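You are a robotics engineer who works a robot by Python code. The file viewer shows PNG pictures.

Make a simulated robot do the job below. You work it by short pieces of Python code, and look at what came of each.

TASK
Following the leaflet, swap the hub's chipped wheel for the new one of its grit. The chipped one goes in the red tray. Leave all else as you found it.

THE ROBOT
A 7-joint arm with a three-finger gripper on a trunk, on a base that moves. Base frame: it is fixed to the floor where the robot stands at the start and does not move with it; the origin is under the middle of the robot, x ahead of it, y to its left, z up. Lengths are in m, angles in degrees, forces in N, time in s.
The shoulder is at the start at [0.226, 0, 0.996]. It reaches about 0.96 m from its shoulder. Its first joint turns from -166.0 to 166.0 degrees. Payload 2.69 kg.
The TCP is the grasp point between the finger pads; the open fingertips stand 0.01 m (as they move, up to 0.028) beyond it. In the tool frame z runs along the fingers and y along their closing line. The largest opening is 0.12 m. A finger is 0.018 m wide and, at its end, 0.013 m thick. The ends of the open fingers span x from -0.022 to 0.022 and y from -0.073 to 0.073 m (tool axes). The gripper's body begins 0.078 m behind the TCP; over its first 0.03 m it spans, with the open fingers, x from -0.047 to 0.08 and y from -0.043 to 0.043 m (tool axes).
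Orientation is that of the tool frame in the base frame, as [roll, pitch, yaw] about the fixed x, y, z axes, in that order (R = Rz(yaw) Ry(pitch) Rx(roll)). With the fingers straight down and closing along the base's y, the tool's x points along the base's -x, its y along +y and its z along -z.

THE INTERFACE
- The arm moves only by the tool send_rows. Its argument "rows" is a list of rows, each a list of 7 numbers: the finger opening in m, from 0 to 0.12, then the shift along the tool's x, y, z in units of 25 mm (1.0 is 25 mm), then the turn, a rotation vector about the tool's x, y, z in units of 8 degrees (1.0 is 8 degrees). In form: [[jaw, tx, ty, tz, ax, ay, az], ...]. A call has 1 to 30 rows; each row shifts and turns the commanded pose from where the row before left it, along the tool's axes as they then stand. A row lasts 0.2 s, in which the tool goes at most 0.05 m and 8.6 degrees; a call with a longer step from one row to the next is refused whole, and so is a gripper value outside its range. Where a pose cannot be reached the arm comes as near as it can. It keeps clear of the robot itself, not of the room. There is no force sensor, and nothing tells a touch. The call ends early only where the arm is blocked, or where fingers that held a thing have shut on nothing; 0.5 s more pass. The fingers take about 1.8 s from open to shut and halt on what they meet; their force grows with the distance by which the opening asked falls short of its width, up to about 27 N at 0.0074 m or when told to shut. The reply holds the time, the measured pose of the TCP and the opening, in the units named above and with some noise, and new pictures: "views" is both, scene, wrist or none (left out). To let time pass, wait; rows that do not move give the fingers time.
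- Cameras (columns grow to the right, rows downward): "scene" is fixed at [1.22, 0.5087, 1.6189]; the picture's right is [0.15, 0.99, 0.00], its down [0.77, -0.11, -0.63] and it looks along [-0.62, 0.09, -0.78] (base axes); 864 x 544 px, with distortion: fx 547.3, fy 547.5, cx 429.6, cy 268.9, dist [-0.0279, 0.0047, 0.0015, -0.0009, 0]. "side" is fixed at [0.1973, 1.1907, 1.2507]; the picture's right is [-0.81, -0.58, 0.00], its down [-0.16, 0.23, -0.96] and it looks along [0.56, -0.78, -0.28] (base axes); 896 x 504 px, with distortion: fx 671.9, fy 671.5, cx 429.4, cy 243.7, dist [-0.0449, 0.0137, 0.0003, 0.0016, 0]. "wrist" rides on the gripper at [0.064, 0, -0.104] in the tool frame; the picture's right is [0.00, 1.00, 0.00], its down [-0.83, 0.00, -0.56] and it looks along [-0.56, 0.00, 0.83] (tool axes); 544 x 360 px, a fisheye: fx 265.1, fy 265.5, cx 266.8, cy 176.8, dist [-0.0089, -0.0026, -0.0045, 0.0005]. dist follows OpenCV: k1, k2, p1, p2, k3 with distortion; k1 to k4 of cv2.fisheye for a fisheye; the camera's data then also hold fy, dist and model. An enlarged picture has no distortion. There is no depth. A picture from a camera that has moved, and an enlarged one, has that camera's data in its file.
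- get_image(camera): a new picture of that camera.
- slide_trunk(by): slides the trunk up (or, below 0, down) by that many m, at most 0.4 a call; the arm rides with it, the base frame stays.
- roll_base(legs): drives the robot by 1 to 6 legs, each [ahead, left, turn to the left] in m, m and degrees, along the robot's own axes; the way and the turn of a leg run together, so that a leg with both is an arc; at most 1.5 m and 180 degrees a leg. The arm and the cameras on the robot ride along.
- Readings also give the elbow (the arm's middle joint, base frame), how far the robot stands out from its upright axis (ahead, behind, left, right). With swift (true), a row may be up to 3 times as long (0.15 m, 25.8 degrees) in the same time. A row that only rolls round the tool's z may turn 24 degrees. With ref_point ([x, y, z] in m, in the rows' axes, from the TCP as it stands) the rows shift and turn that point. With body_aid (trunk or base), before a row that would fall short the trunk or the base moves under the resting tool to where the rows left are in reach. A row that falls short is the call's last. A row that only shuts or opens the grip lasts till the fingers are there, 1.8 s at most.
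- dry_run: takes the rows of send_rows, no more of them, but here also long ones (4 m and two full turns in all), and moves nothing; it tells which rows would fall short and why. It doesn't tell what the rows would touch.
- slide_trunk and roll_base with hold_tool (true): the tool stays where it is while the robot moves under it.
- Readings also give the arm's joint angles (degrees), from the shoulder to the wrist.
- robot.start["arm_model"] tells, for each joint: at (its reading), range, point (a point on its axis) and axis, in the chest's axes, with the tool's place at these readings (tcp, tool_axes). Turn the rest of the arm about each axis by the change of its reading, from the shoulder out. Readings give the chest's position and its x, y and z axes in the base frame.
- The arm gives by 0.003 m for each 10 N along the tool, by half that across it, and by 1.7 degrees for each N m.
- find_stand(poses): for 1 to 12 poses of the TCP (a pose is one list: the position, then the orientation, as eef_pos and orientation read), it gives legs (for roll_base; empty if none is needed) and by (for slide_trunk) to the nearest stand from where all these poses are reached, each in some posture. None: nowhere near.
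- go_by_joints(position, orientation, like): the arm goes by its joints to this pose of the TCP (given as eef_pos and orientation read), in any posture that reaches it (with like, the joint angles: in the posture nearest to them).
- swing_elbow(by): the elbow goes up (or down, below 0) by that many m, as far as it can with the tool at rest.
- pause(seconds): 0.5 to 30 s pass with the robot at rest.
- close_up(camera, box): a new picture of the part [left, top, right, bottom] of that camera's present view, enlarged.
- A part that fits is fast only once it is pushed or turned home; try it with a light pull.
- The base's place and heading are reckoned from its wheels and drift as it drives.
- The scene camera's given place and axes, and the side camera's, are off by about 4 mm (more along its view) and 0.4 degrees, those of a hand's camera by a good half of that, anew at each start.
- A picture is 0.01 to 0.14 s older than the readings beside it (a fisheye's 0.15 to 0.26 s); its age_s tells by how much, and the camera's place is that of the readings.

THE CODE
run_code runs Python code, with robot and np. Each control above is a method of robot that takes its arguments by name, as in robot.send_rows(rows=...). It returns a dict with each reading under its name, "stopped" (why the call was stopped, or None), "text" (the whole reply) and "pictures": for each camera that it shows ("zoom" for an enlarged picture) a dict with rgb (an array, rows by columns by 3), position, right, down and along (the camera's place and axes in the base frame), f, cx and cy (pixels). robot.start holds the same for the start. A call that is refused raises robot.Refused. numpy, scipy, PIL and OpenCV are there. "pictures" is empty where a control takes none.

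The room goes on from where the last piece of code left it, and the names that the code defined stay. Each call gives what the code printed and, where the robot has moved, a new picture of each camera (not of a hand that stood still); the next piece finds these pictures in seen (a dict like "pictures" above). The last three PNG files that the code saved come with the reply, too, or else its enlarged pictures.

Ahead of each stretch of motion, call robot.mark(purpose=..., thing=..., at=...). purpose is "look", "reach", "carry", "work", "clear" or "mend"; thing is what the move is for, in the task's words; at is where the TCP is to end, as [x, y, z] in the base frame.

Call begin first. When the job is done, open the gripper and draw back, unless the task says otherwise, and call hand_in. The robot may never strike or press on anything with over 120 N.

Request:
begin()

```text
The code runs in /workdir/runs/start0.
time_s: 0.0
eef_pos: [0.3983, 0.2994, 1.0888]
orientation: [-179.9, 0.0, -180.0]
opening: 0.1201
joint angles: [1.7, 112.8, -51.8, 108.9, -52.7, 114.5, -56.5]
elbow: [0.5524, 0.0182, 1.1546]
trunk travel left (down, up): [-0.573, 0.04]
robot x, y, heading: [0.0019, -0.0017, 0.1]
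stands out: [0.626, 0.306, 0.381, 0.306]
chest position: [0.126, -0.0006, 0.9958]
chest axes: [[1.0, 0.0, 0.0], [0.0, 1.0, 0.0], [0.0, 0.0, 1.0]]
at 0 s; pictures: scene, wrist, side
```

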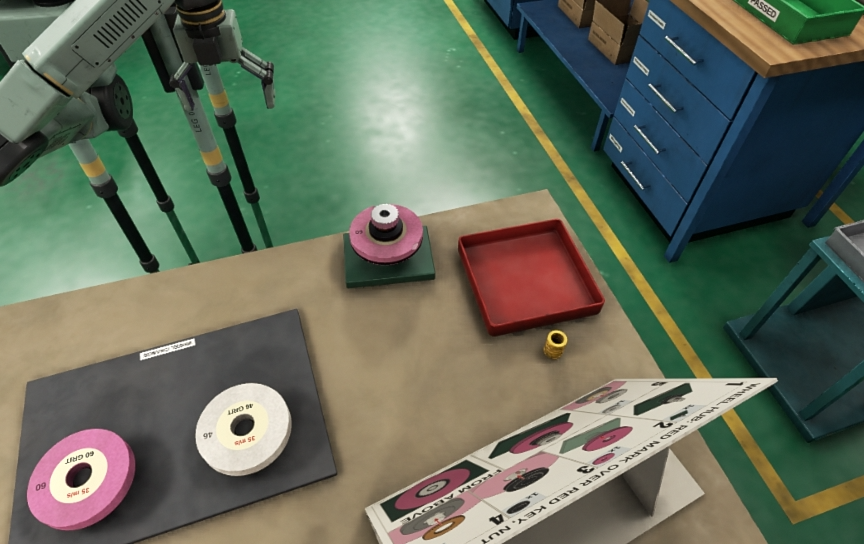

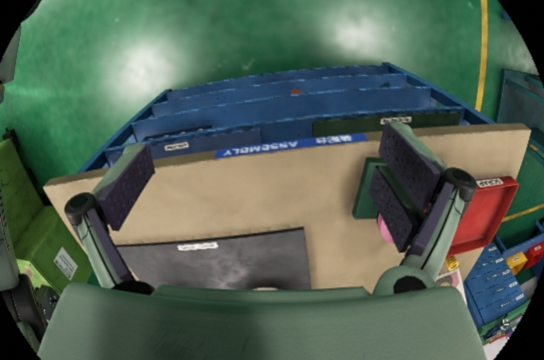

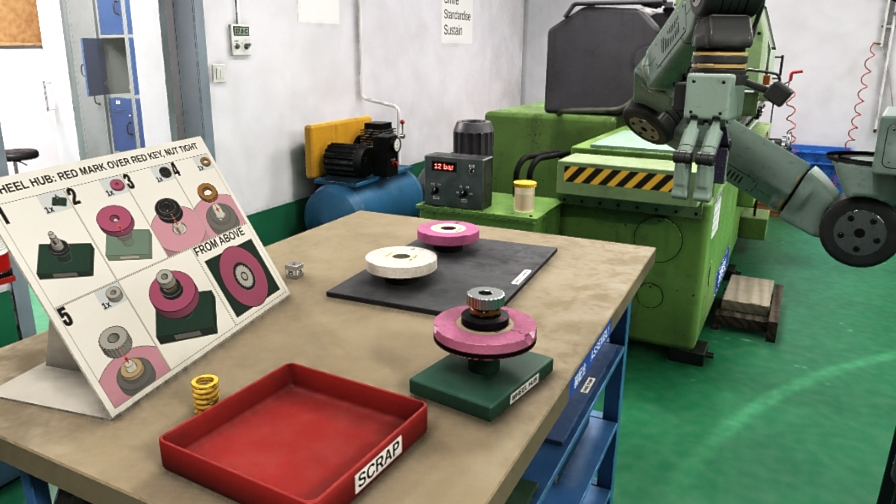

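```python
from PIL import Image
import cv2, json
print(robot.start.keys())
print(robot.start['arm_model'])
def cu(cam, box, name):
    r = robot.close_up(camera=cam, box=box)
    p = r['pictures']['zoom']
    Image.fromarray(p['rgb']).save(name)
    return p
a=cu('side',[0,130,300,420],'leaf.png')
b=cu('side',[410,270,560,420],'hub_side.png')
c=cu('scene',[335,190,445,295],'hub_scene.png')
print({k:(v if k!='rgb' else v.shape) for k,v in a.items()})
```

```text
dict_keys(['stopped', 'text', 'time_s', 'eef_pos', 'orientation', 'opening', 'joint angles', 'elbow', 'trunk travel left (down, up)', 'robot x, y, heading', 'stands out', 'chest position', 'chest axes', 'pictures', 'arm_model'])
{'at': [1.73, 112.8, -51.78, 108.87, -52.71, 114.47, -56.5], 'range': [[-164.0, 164.0], [-66.0, 124.0], [-147.0, 147.0], [2.0, 147.0], [-164.0, 164.0], [-115.0, 115.0], [-172.0, 172.0]], 'point': [[0.1, 0.0, 0.1], [0.1, 0.0, 0.0], [0.1995, -0.003, 0.0419], [0.4241, 0.0179, 0.1596], [0.3945, 0.1135, 0.2268], [0.2715, 0.2992, 0.3283], [0.2715, 0.2992, 0.2583]], 'axis': [[0.0, 0.0, -1.0], [-0.0302, -0.9995, 0.0], [0.9214, -0.0279, 0.3876], [-0.323, -0.6093, 0.7242], [-0.5024, 0.7589, 0.4144], [-0.8338, -0.5521, 0.0002], [-0.0002, 0.0, -1.0]], 'slides': [False, False, False, False, False, False, False], 'tcp': [0.2715, 0.2992, 0.0929], 'tool_axes': [[-1.0, -0.0002, 0.0002], [-0.0002, 1.0, 0.0], [-0.0002, 0.0, -1.0]]}
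{'position': array([0.1973, 1.1907, 1.2507]), 'right': array([-0.813 , -0.5822,  0.    ]), 'down': array([-0.1627,  0.2272, -0.9602]), 'along': array([ 0.5591, -0.7806, -0.2794]), 'f': 1147.0, 'cx': 821.1, 'cy': 198.1, 'age_s': 0.095, 'rgb': (506, 896, 3)}
at 0 s; pictures: leaf.png, hub_side.png, hub_scene.png
```

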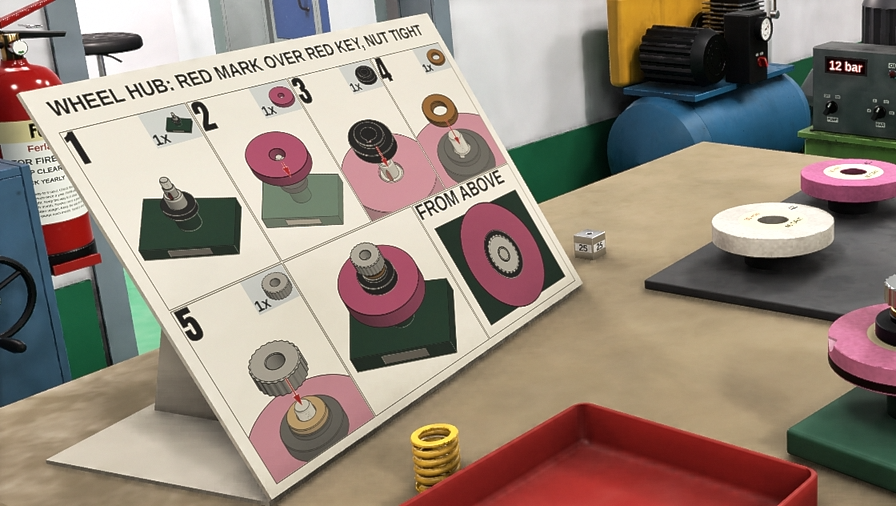

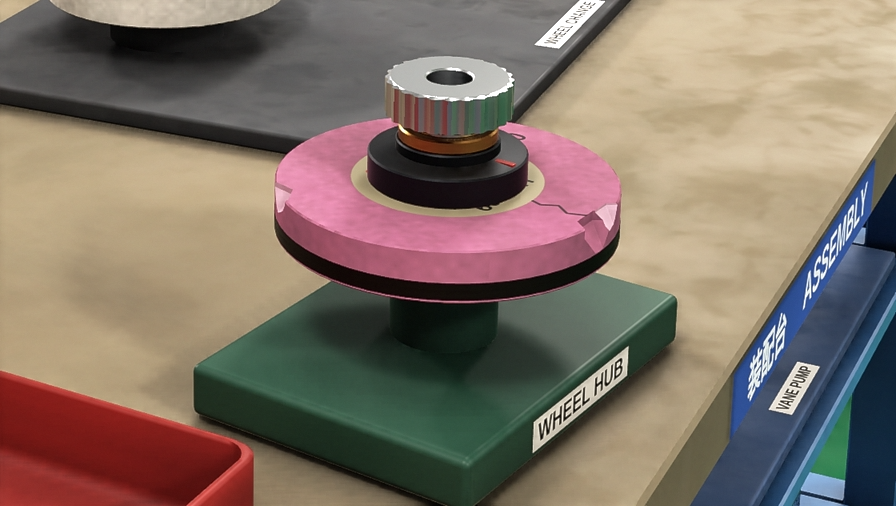

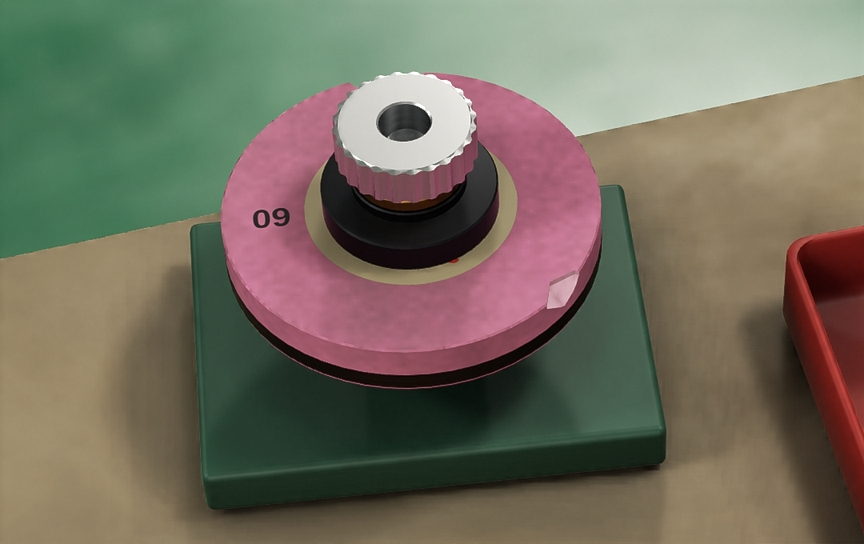

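```python
a=cu('side',[10,170,160,290],'l1.png')
b=cu('side',[130,140,260,260],'l2.png')
c=cu('side',[60,260,220,410],'l3.png')
```

```text
at 0 s; pictures: l1.png, l2.png, l3.png
```

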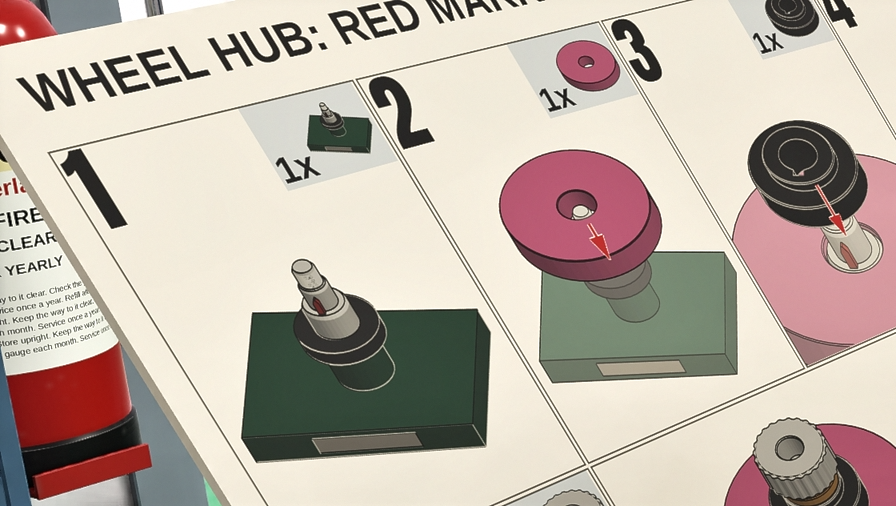

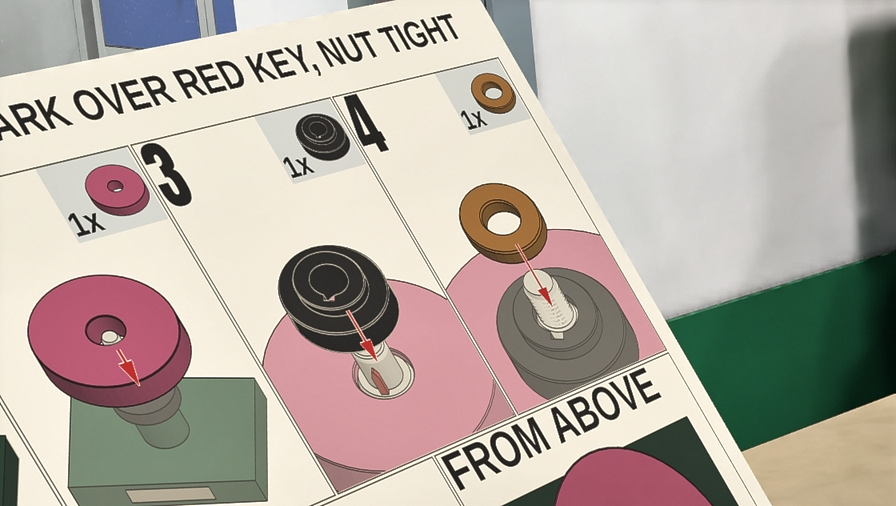

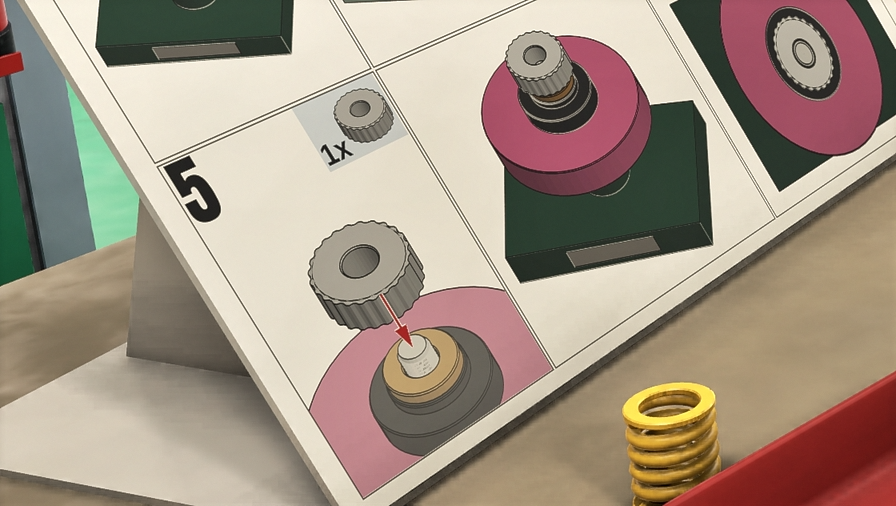

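```python
a=cu('scene',[360,370,780,544],'l4.png')
b=cu('scene',[10,370,310,544],'w1.png')
c=cu('side',[340,205,500,300],'w2.png')
```

```text
at 0 s; pictures: l4.png, w1.png, w2.png
```

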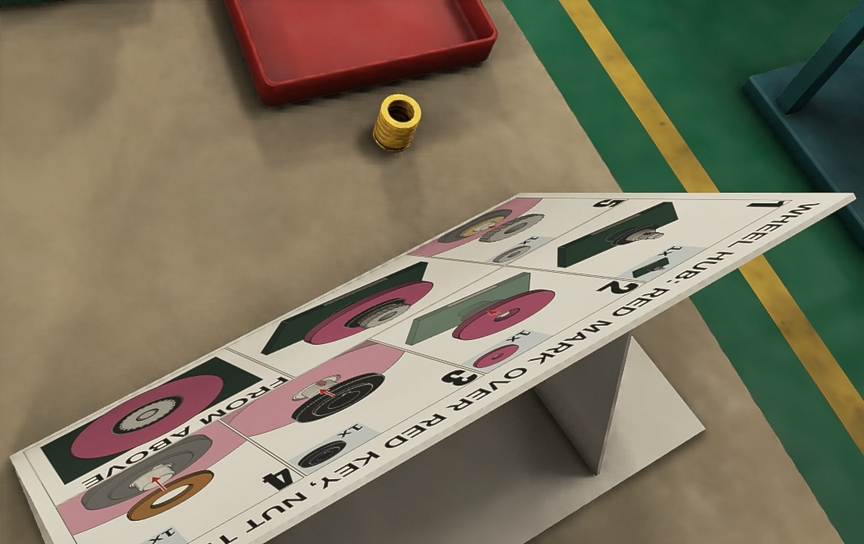

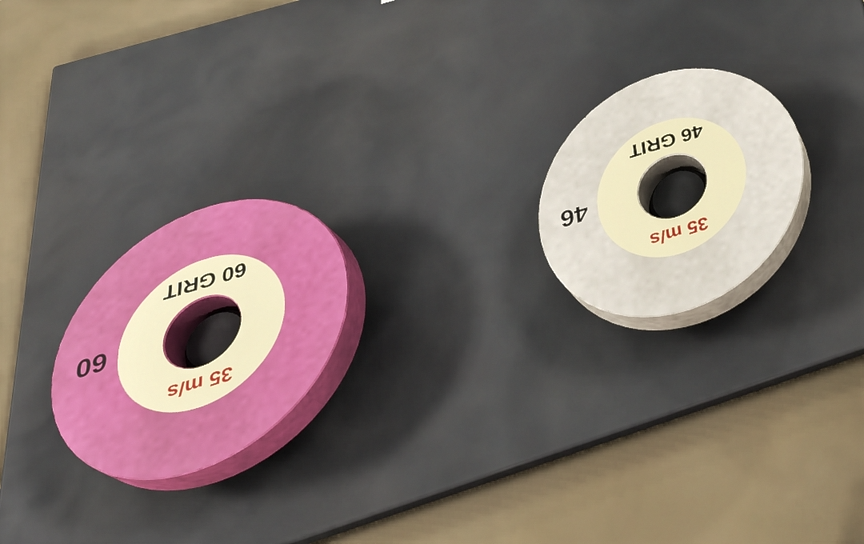

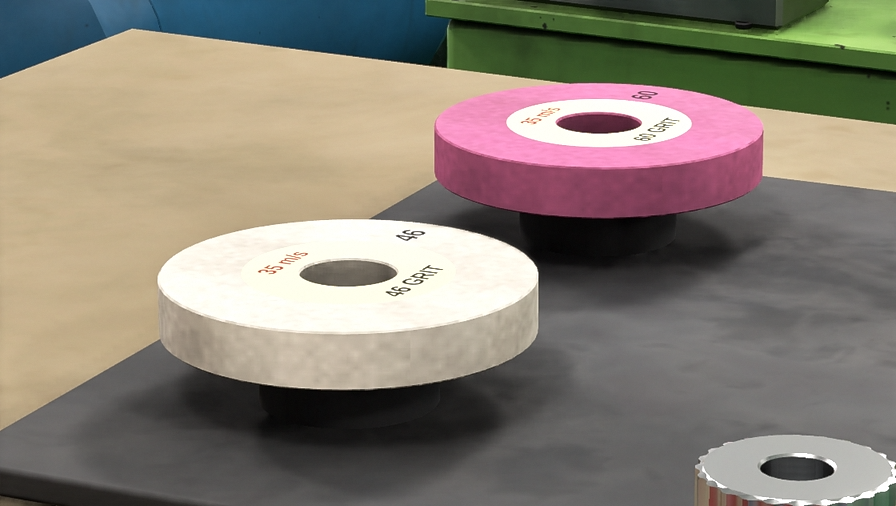

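```python
def ray(p,u,v):
    d = np.array(p['along'])+ np.array(p['right'])*(u-p['cx'])/p['f'] + np.array(p['down'])*(v-p['cy'])/p.get('fy',p['f'])
    return np.array(p['position']), d/np.linalg.norm(d)
def proj(p,X):
    X=np.atleast_2d(X)-np.array(p['position'])
    z=X@np.array(p['along'])
    return np.stack([p['cx']+p['f']*(X@np.array(p['right']))/z, p['cy']+p.get('fy',p['f'])*(X@np.array(p['down']))/z],1)
def tri(*rs):
    A=np.zeros((3,3));b=np.zeros(3)
    for o,d in rs:
        M=np.eye(3)-np.outer(d,d);A+=M;b+=M@o
    X=np.linalg.solve(A,b)
    return X,[np.linalg.norm(np.cross(X-o,d)) for o,d in rs]
def onz(r,z):
    o,d=r; return o+d*(z-o[2])/d[2]
np.set_printoptions(precision=4,suppress=True)
hs=cu('side',[410,270,560,420],'hub_side.png')
hc=cu('scene',[335,190,445,295],'hub_scene.png')
print({k:(v if k!='rgb' else v.shape) for k,v in hs.items()})
print({k:(v if k!='rgb' else v.shape) for k,v in hc.items()})
print('nut top',tri(ray(hs,450,77),ray(hc,405,121)))
ws=cu('side',[340,205,500,300],'w2.png'); wc=cu('scene',[10,370,310,544],'w1.png')
print('pink',tri(ray(ws,599,122),ray(wc,202,331)))
print('white',tri(ray(ws,348,272),ray(wc,672,186)))
for k,v in robot.start['pictures'].items(): print(k,{a:(b if a!='rgb' else b.shape) for a,b in v.items()})
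hs2=cu('side',[425,280,545,360],'hub_side2.png')
```

```text
{'position': array([0.1973, 1.1907, 1.2507]), 'right': array([-0.813 , -0.5822,  0.    ]), 'down': array([-0.1627,  0.2272, -0.9602]), 'along': array([ 0.5591, -0.7806, -0.2794]), 'f': 2253.4, 'cx': 260.9, 'cy': -88.3, 'age_s': 0.095, 'rgb': (506, 896, 3)}
{'position': array([1.22  , 0.5087, 1.6189]), 'right': array([0.1469, 0.9891, 0.    ]), 'down': array([ 0.7685, -0.1142, -0.6295]), 'along': array([-0.6227,  0.0925, -0.777 ]), 'f': 2831.6, 'cx': 637.0, 'cy': 408.9, 'age_s': 0.058, 'rgb': (544, 864, 3)}
nut top (array([0.5798, 0.5328, 0.9721]), [np.float64(0.005611421702917652), np.float64(0.005611421702917485)])
pink (array([0.9261, 0.0987, 0.9059]), [np.float64(0.006275478083987505), np.float64(0.006275478083987774)])
white (array([0.8863, 0.3046, 0.9048]), [np.float64(0.006012061713104481), np.float64(0.00601206171310433)])
scene {'position': array([1.22  , 0.5087, 1.6189]), 'right': array([0.1469, 0.9891, 0.    ]), 'down': array([ 0.7685, -0.1142, -0.6295]), 'along': array([-0.6227,  0.0925, -0.777 ]), 'f': 547.3, 'cx': 429.6, 'cy': 268.9, 'fy': 547.5, 'dist': array([-0.0279,  0.0047,  0.0015, -0.0009,  0.    ]), 'model': 'radial', 'age_s': 0.058, 'rgb': (544, 864, 3)}
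wrist {'position': array([0.334 , 0.2989, 1.1929]), 'right': array([-0.0053,  1.    , -0.001 ]), 'down': array([0.8313, 0.005 , 0.5559]), 'along': array([ 0.5559,  0.0022, -0.8313]), 'f': 265.1, 'cx': 266.8, 'cy': 176.8, 'fy': 265.5, 'dist': array([-0.0089, -0.0026, -0.0045,  0.0005]), 'model': 'fisheye', 'age_s': 0.196, 'rgb': (360, 544, 3)}
side {'position': array([0.1973, 1.1907, 1.2507]), 'right': array([-0.813 , -0.5822,  0.    ]), 'down': array([-0.1627,  0.2272, -0.9602]), 'along': array([ 0.5591, -0.7806, -0.2794]), 'f': 671.9, 'cx': 429.4, 'cy': 243.7, 'fy': 671.5, 'dist': array([-0.0449,  0.0137,  0.0003,  0.0016,  0.    ]), 'model': 'radial', 'age_s': 0.095, 'rgb': (504, 896, 3)}
at 0 s; pictures: w2.png, w1.png, hub_side2.png
```

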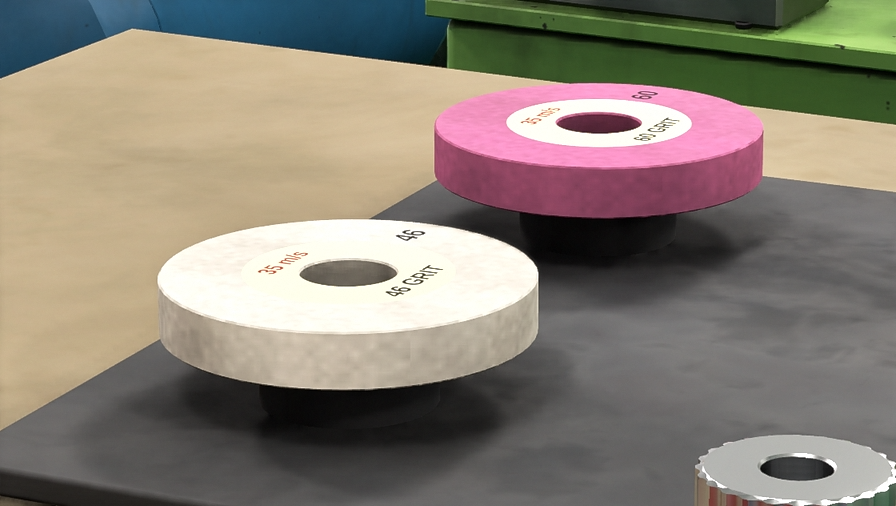

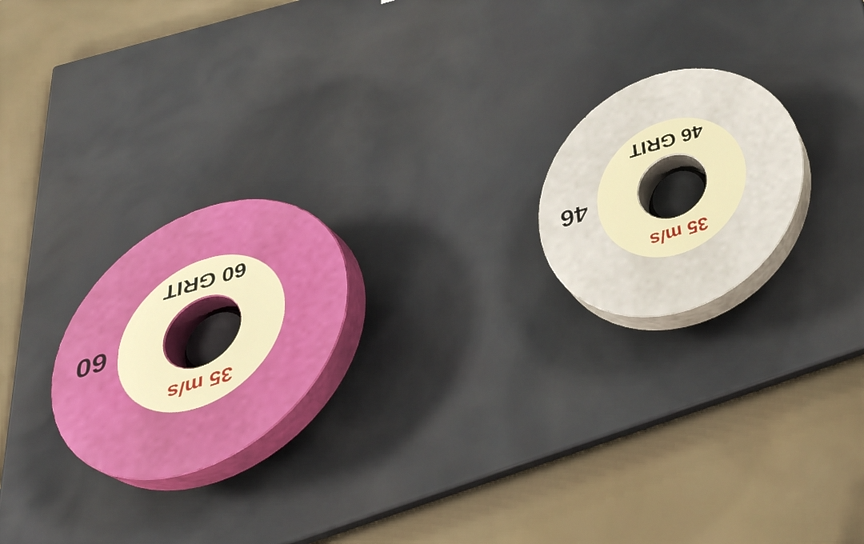

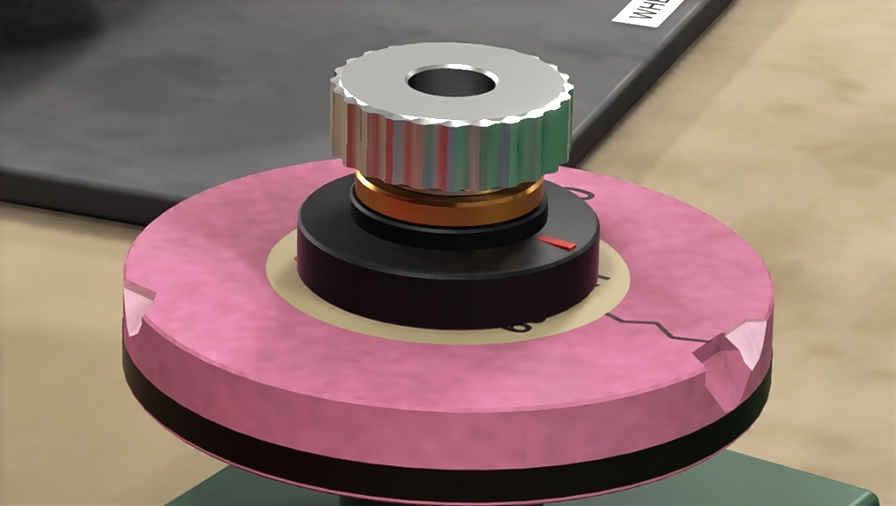

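```python
gs=cu('side',[640,60,780,215],'g_side.png')
gc=cu('scene',[150,0,300,125],'g_scene.png')
gw=robot.get_image(camera='wrist')['pictures']['wrist']
Image.fromarray(gw['rgb']).resize((1632,1080),Image.LANCZOS).save('g_wrist.png')
```

```text
at 0 s; pictures: g_side.png, g_scene.png, g_wrist.png
```

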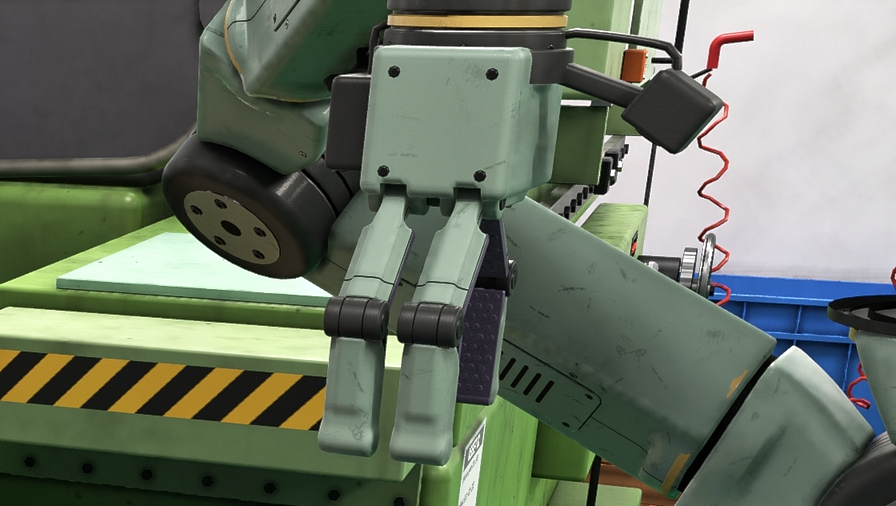

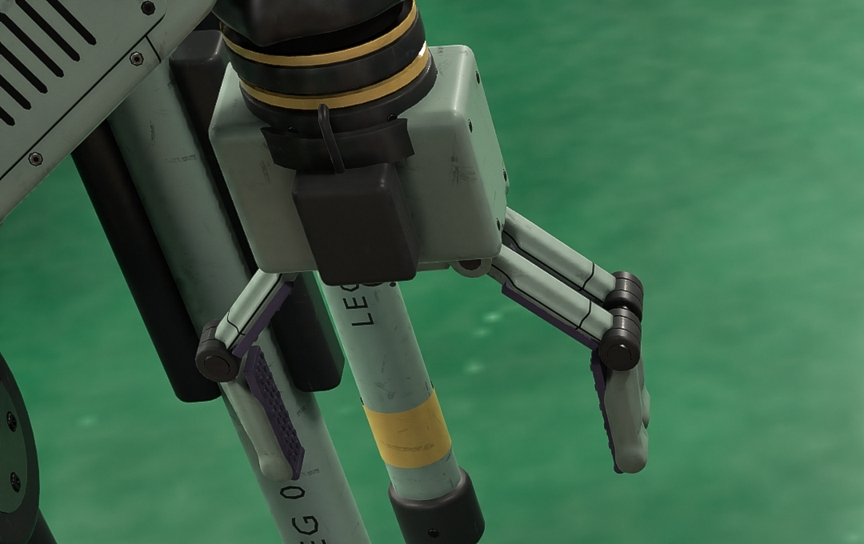

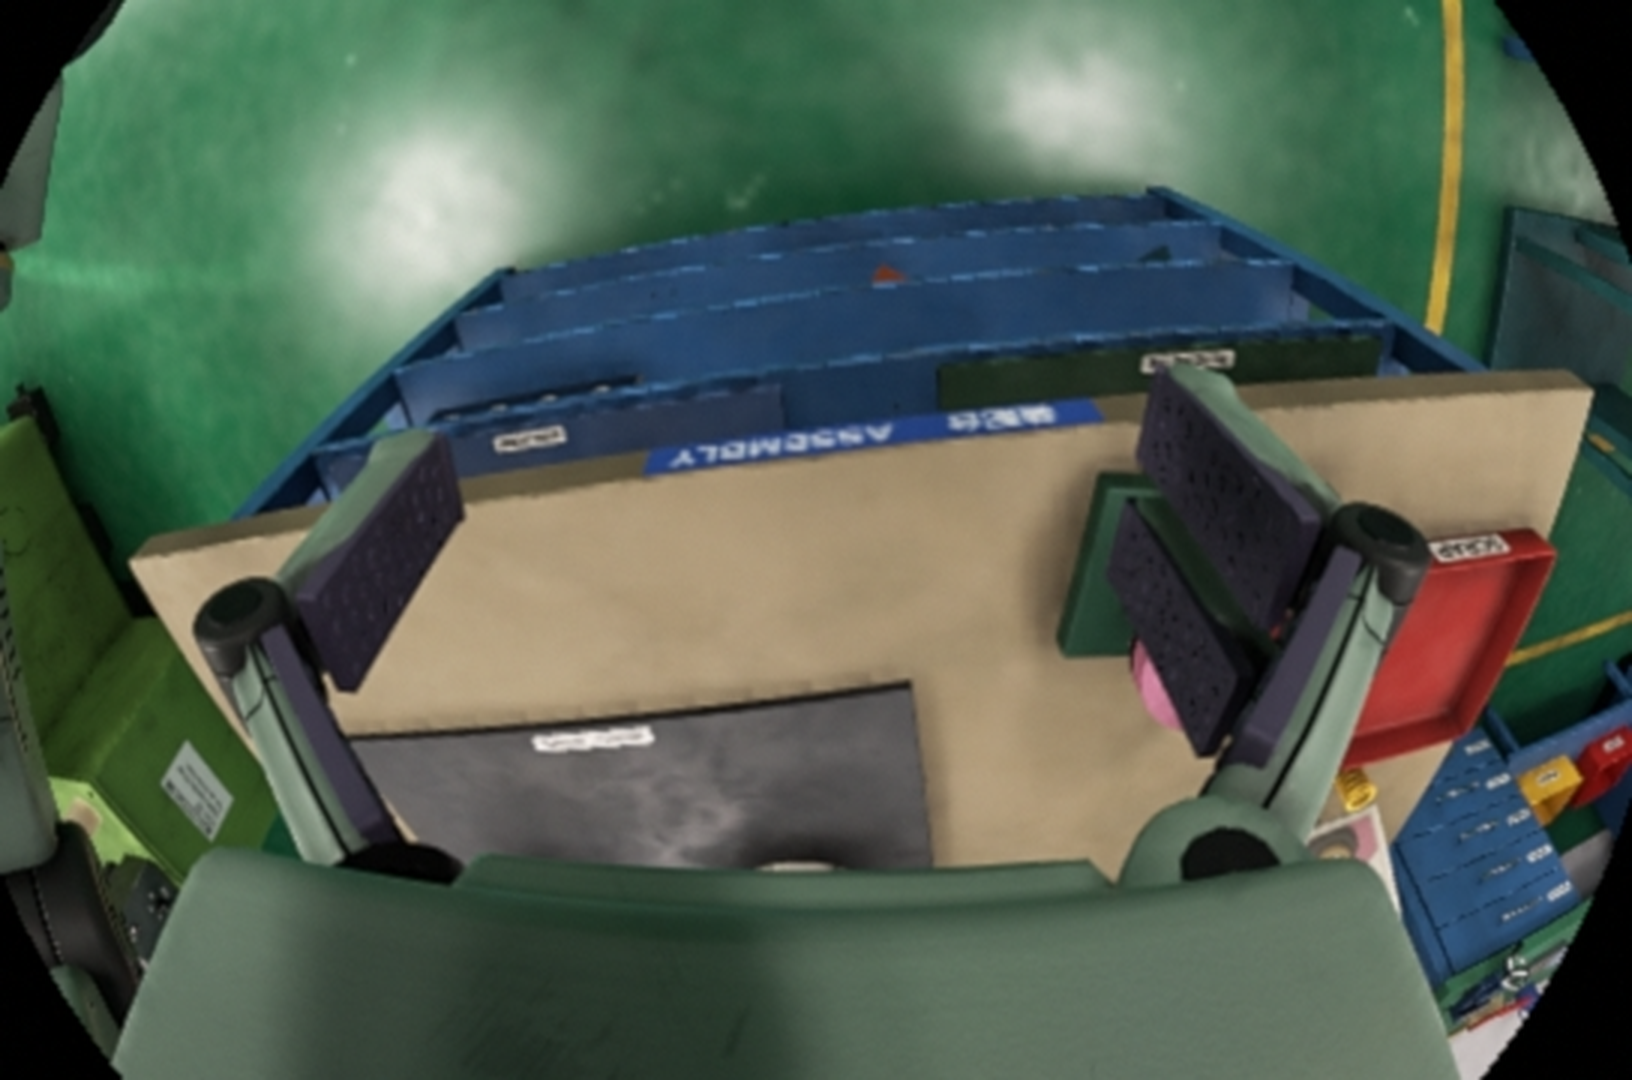

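```python
w1=cu('wrist',[160,200,330,290],'a.png')
print({k:(v if k!='rgb' else v.shape) for k,v in w1.items()})
s1=cu('side',[440,230,580,330],'b.png')
c1=cu('scene',[130,290,320,380],'c.png')
```

```text
{'position': array([0.334 , 0.2989, 1.1929]), 'right': array([-0.0053,  1.    , -0.001 ]), 'down': array([0.8313, 0.005 , 0.5559]), 'along': array([ 0.5559,  0.0022, -0.8313]), 'f': 757.2, 'cx': 346.9, 'cy': 54.9, 'age_s': 0.196, 'rgb': (544, 544, 3)}
at 0 s; pictures: a.png, b.png, c.png
```

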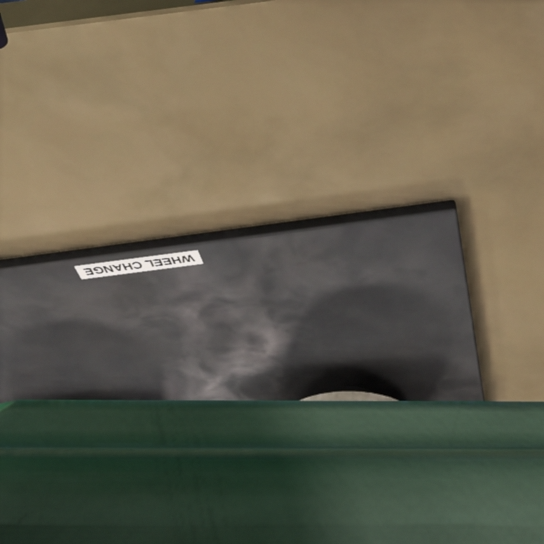

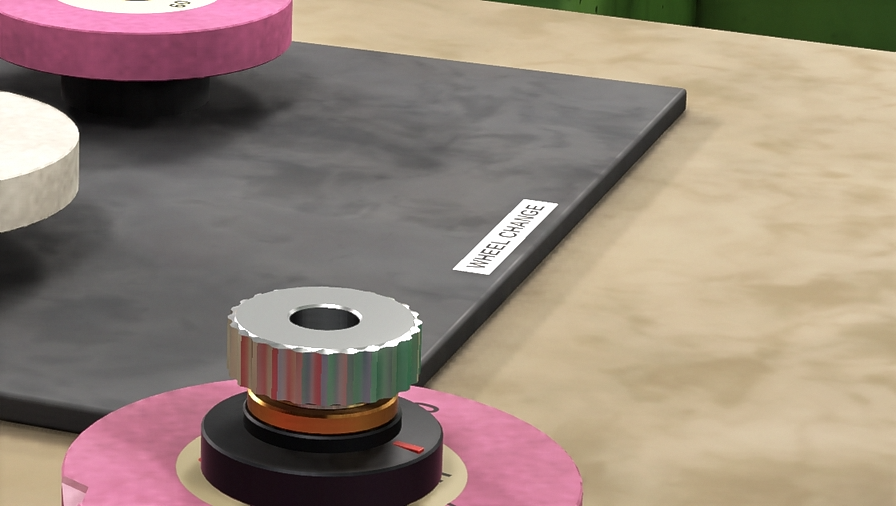

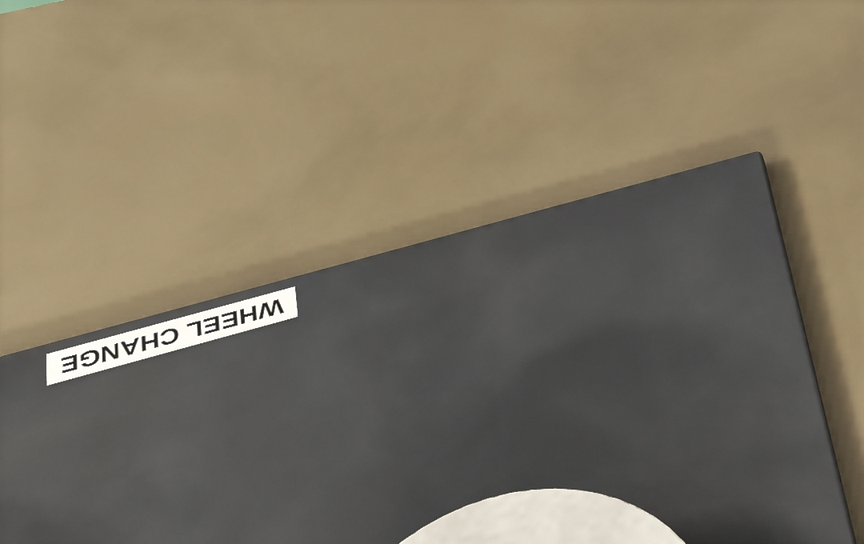

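```python
from scipy.spatial.transform import Rotation as Rot
from scipy.optimize import least_squares
def meta(p): return {k:v for k,v in p.items() if k!='rgb'}
def pose_of(r): return (np.array(r['eef_pos']), Rot.from_euler('xyz',r['orientation'],degrees=True).as_matrix())
P0=pose_of(robot.start)
OBS=[]
def ob(cam,p,name,u,v,pose=None,s=1.0): OBS.append(dict(cam=cam,p=meta(p),name=name,uv=np.array([u,v],float),pose=pose,s=s))
for n,a,b,c in [('LWn',(198,250),(295,287),(488,275)),('LWf',(203,263),(297.5,317),(453,269.5)),('LEn',(74,266),(46.5,354),(558,203)),('LEf',(81,279.5),(47,385),(524,199))]:
    ob('wrist',w1,n,*a,pose=P0);ob('scene',c1,n,*b);ob('side',s1,n,*c)
ob('side',hs,'nut0',450,77);ob('scene',hc,'nut0',405,121)
ob('side',ws,'pink',599,122);ob('scene',wc,'pink',202,331)
ob('side',ws,'white',348,272);ob('scene',wc,'white',672,186)
def cu2(cam,box,name,k=2):
    p=robot.close_up(camera=cam,box=box)['pictures']['zoom']
    h,w=p['rgb'].shape[:2]
    im=Image.fromarray(p['rgb']).resize((w*k,h*k),Image.BICUBIC); im.save(name)
    q=dict(p); q['rgb']=np.array(im); q['f']=p['f']*k; q['cx']=(p['cx']+.5)*k-.5; q['cy']=(p['cy']+.5)*k-.5
    return q
wl=cu2('wrist',[80,130,180,240],'a.png')
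wr=cu2('wrist',[340,110,460,260],'b.png')
wr2=cu2('wrist',[440,110,540,280],'c.png')
print(meta(wl),meta(wr),meta(wr2))
```

```text
{'position': array([0.334 , 0.2989, 1.1929]), 'right': array([-0.0053,  1.    , -0.001 ]), 'down': array([0.8313, 0.005 , 0.5559]), 'along': array([ 0.5559,  0.0022, -0.8313]), 'f': 2014.4, 'cx': 1773.5, 'cy': 463.5, 'age_s': 0.196} {'position': array([0.334 , 0.2989, 1.1929]), 'right': array([-0.0053,  1.    , -0.001 ]), 'down': array([0.8313, 0.005 , 0.5559]), 'along': array([ 0.5559,  0.0022, -0.8313]), 'f': 1496.6, 'cx': -375.1, 'cy': 480.1, 'age_s': 0.196} {'position': array([0.334 , 0.2989, 1.1929]), 'right': array([-0.0053,  1.    , -0.001 ]), 'down': array([0.8313, 0.005 , 0.5559]), 'along': array([ 0.5559,  0.0022, -0.8313]), 'f': 419.8, 'cx': 187.7, 'cy': 187.7, 'age_s': 0.196}
at 0 s; pictures: a.png, b.png, c.png
```

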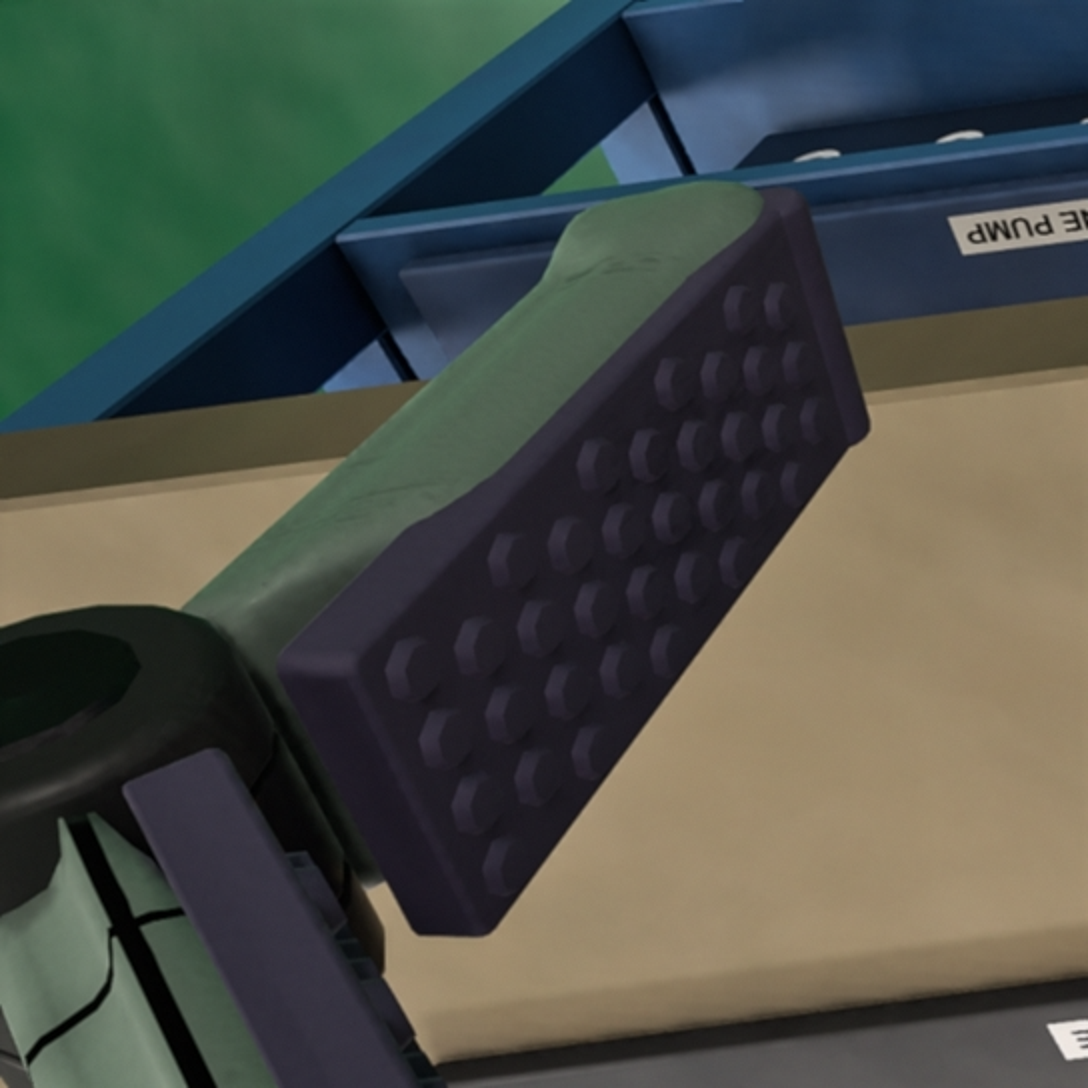

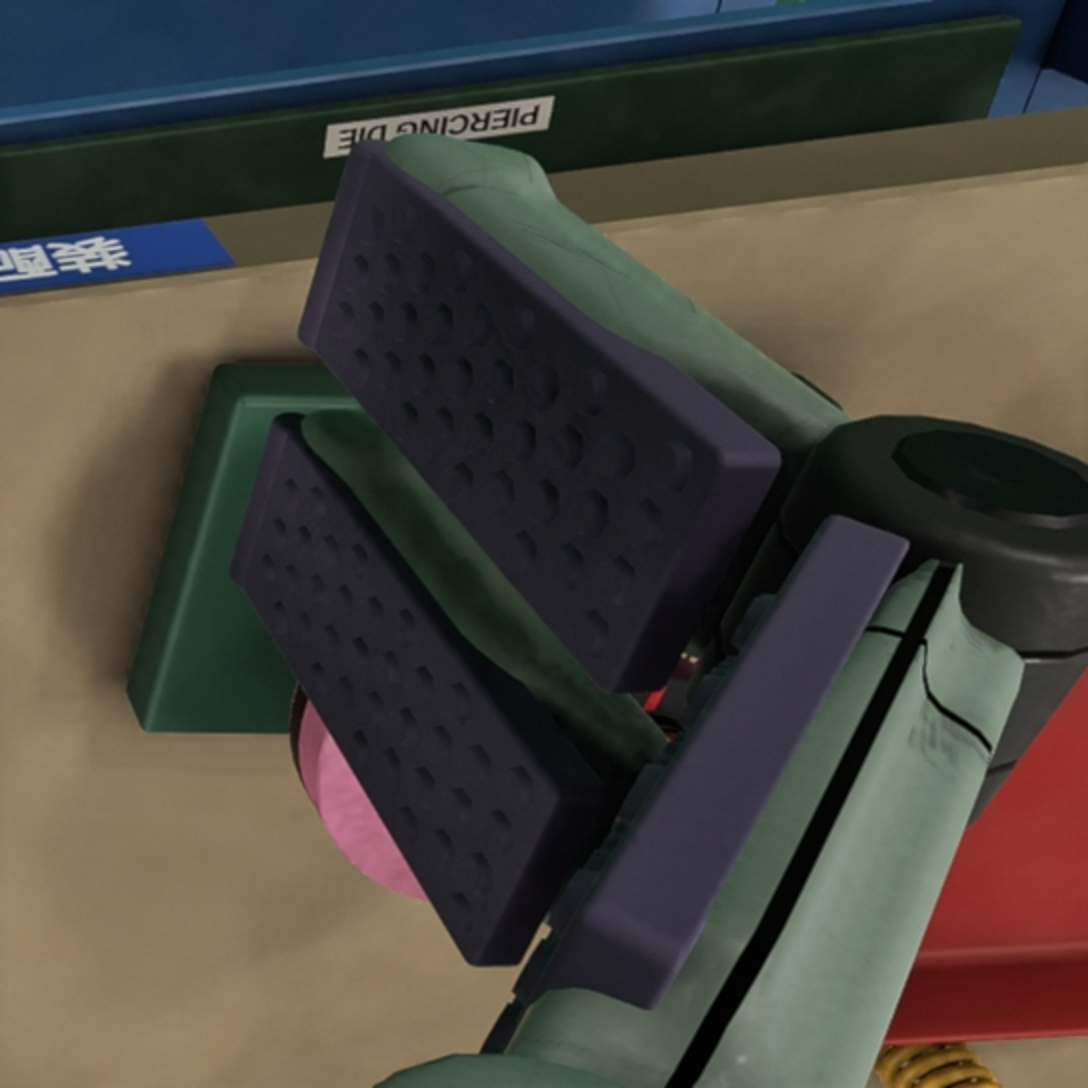

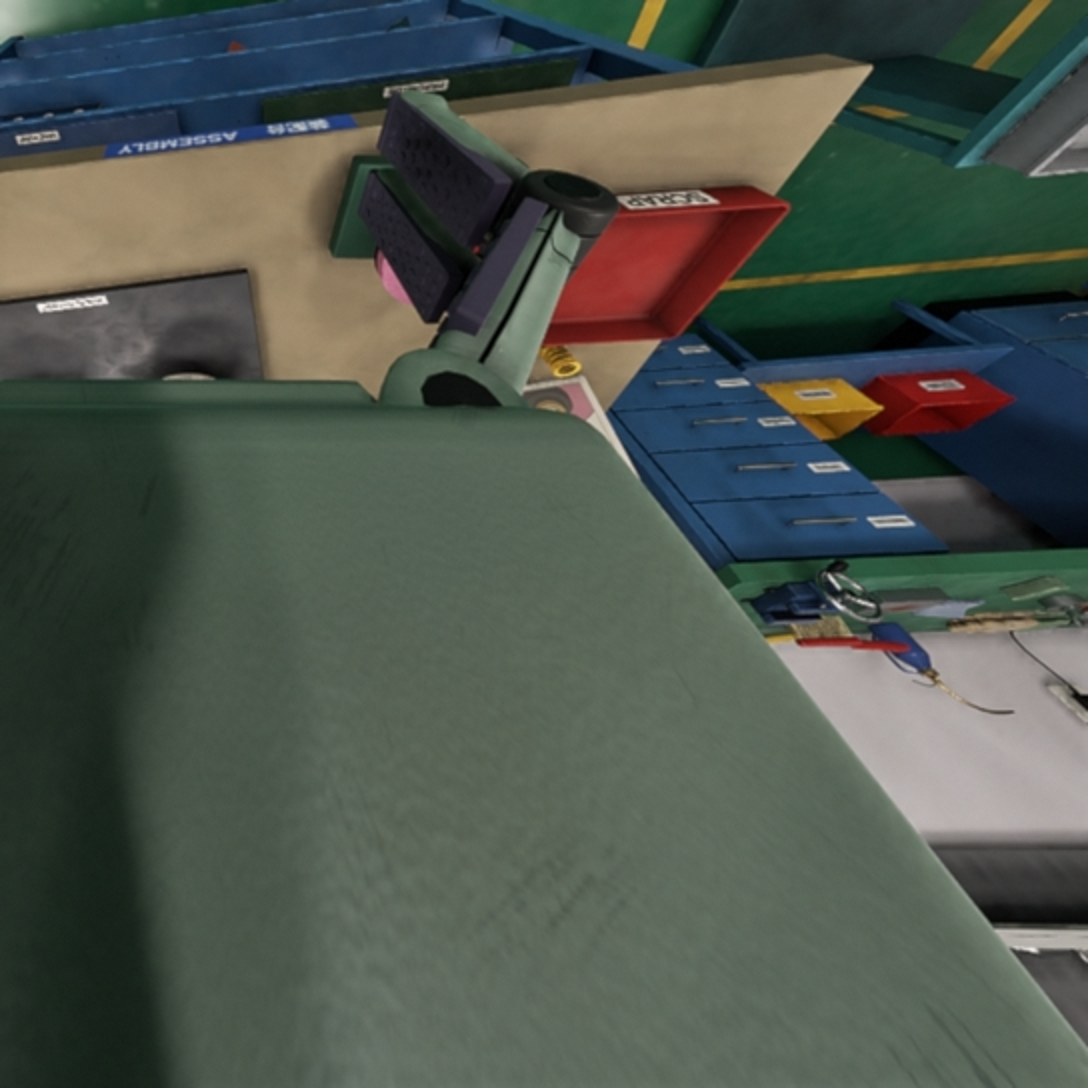

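```python
c2=cu('scene',[480,175,640,365],'a.png')
s2=cu('side',[540,225,680,305],'b.png')
w3=cu2('wrist',[30,160,90,220],'c.png')
print(meta(w3))
```

```text
{'position': array([0.334 , 0.2989, 1.1929]), 'right': array([-0.0053,  1.    , -0.001 ]), 'down': array([0.8313, 0.005 , 0.5559]), 'along': array([ 0.5559,  0.0022, -0.8313]), 'f': 2197.8, 'cx': 2832.5, 'cy': 385.1, 'age_s': 0.196}
at 0 s; pictures: a.png, b.png, c.png
```

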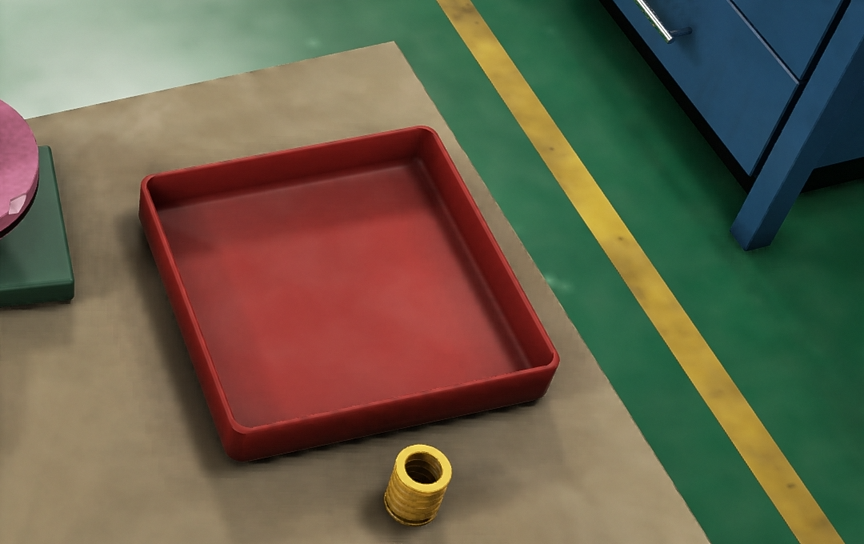

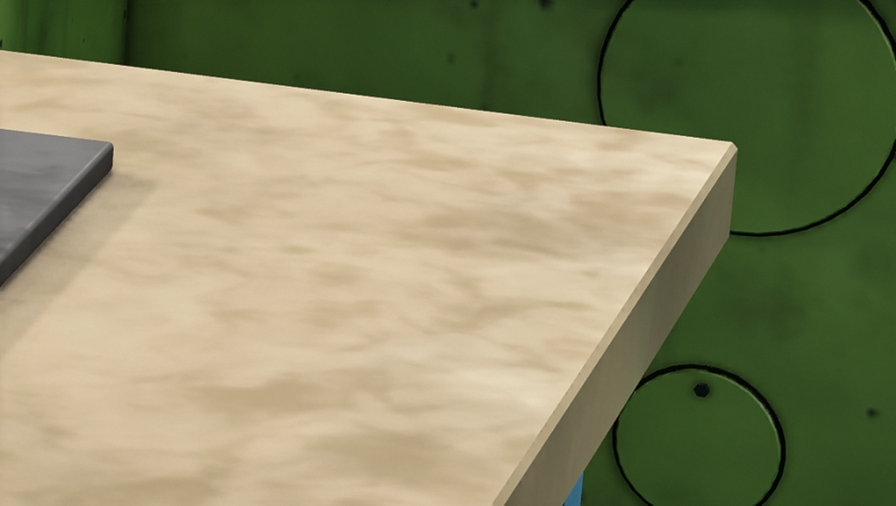

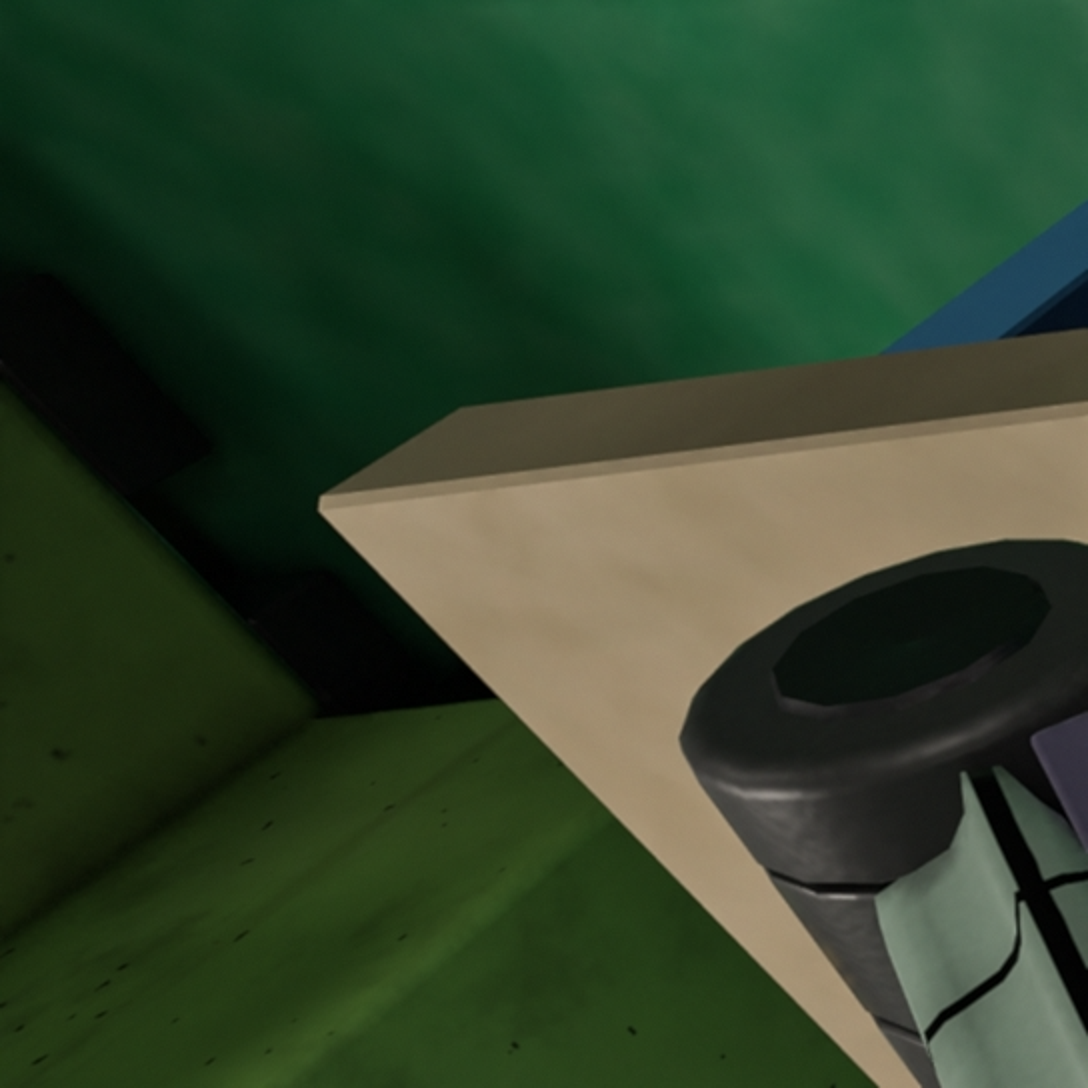

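```python
s3=cu('side',[150,350,440,504],'a.png')
gc2=cu('scene',[160,50,290,115],'b.png')
gs2=cu('side',[660,70,760,205],'c.png')
```

```text
at 0 s; pictures: a.png, b.png, c.png
```

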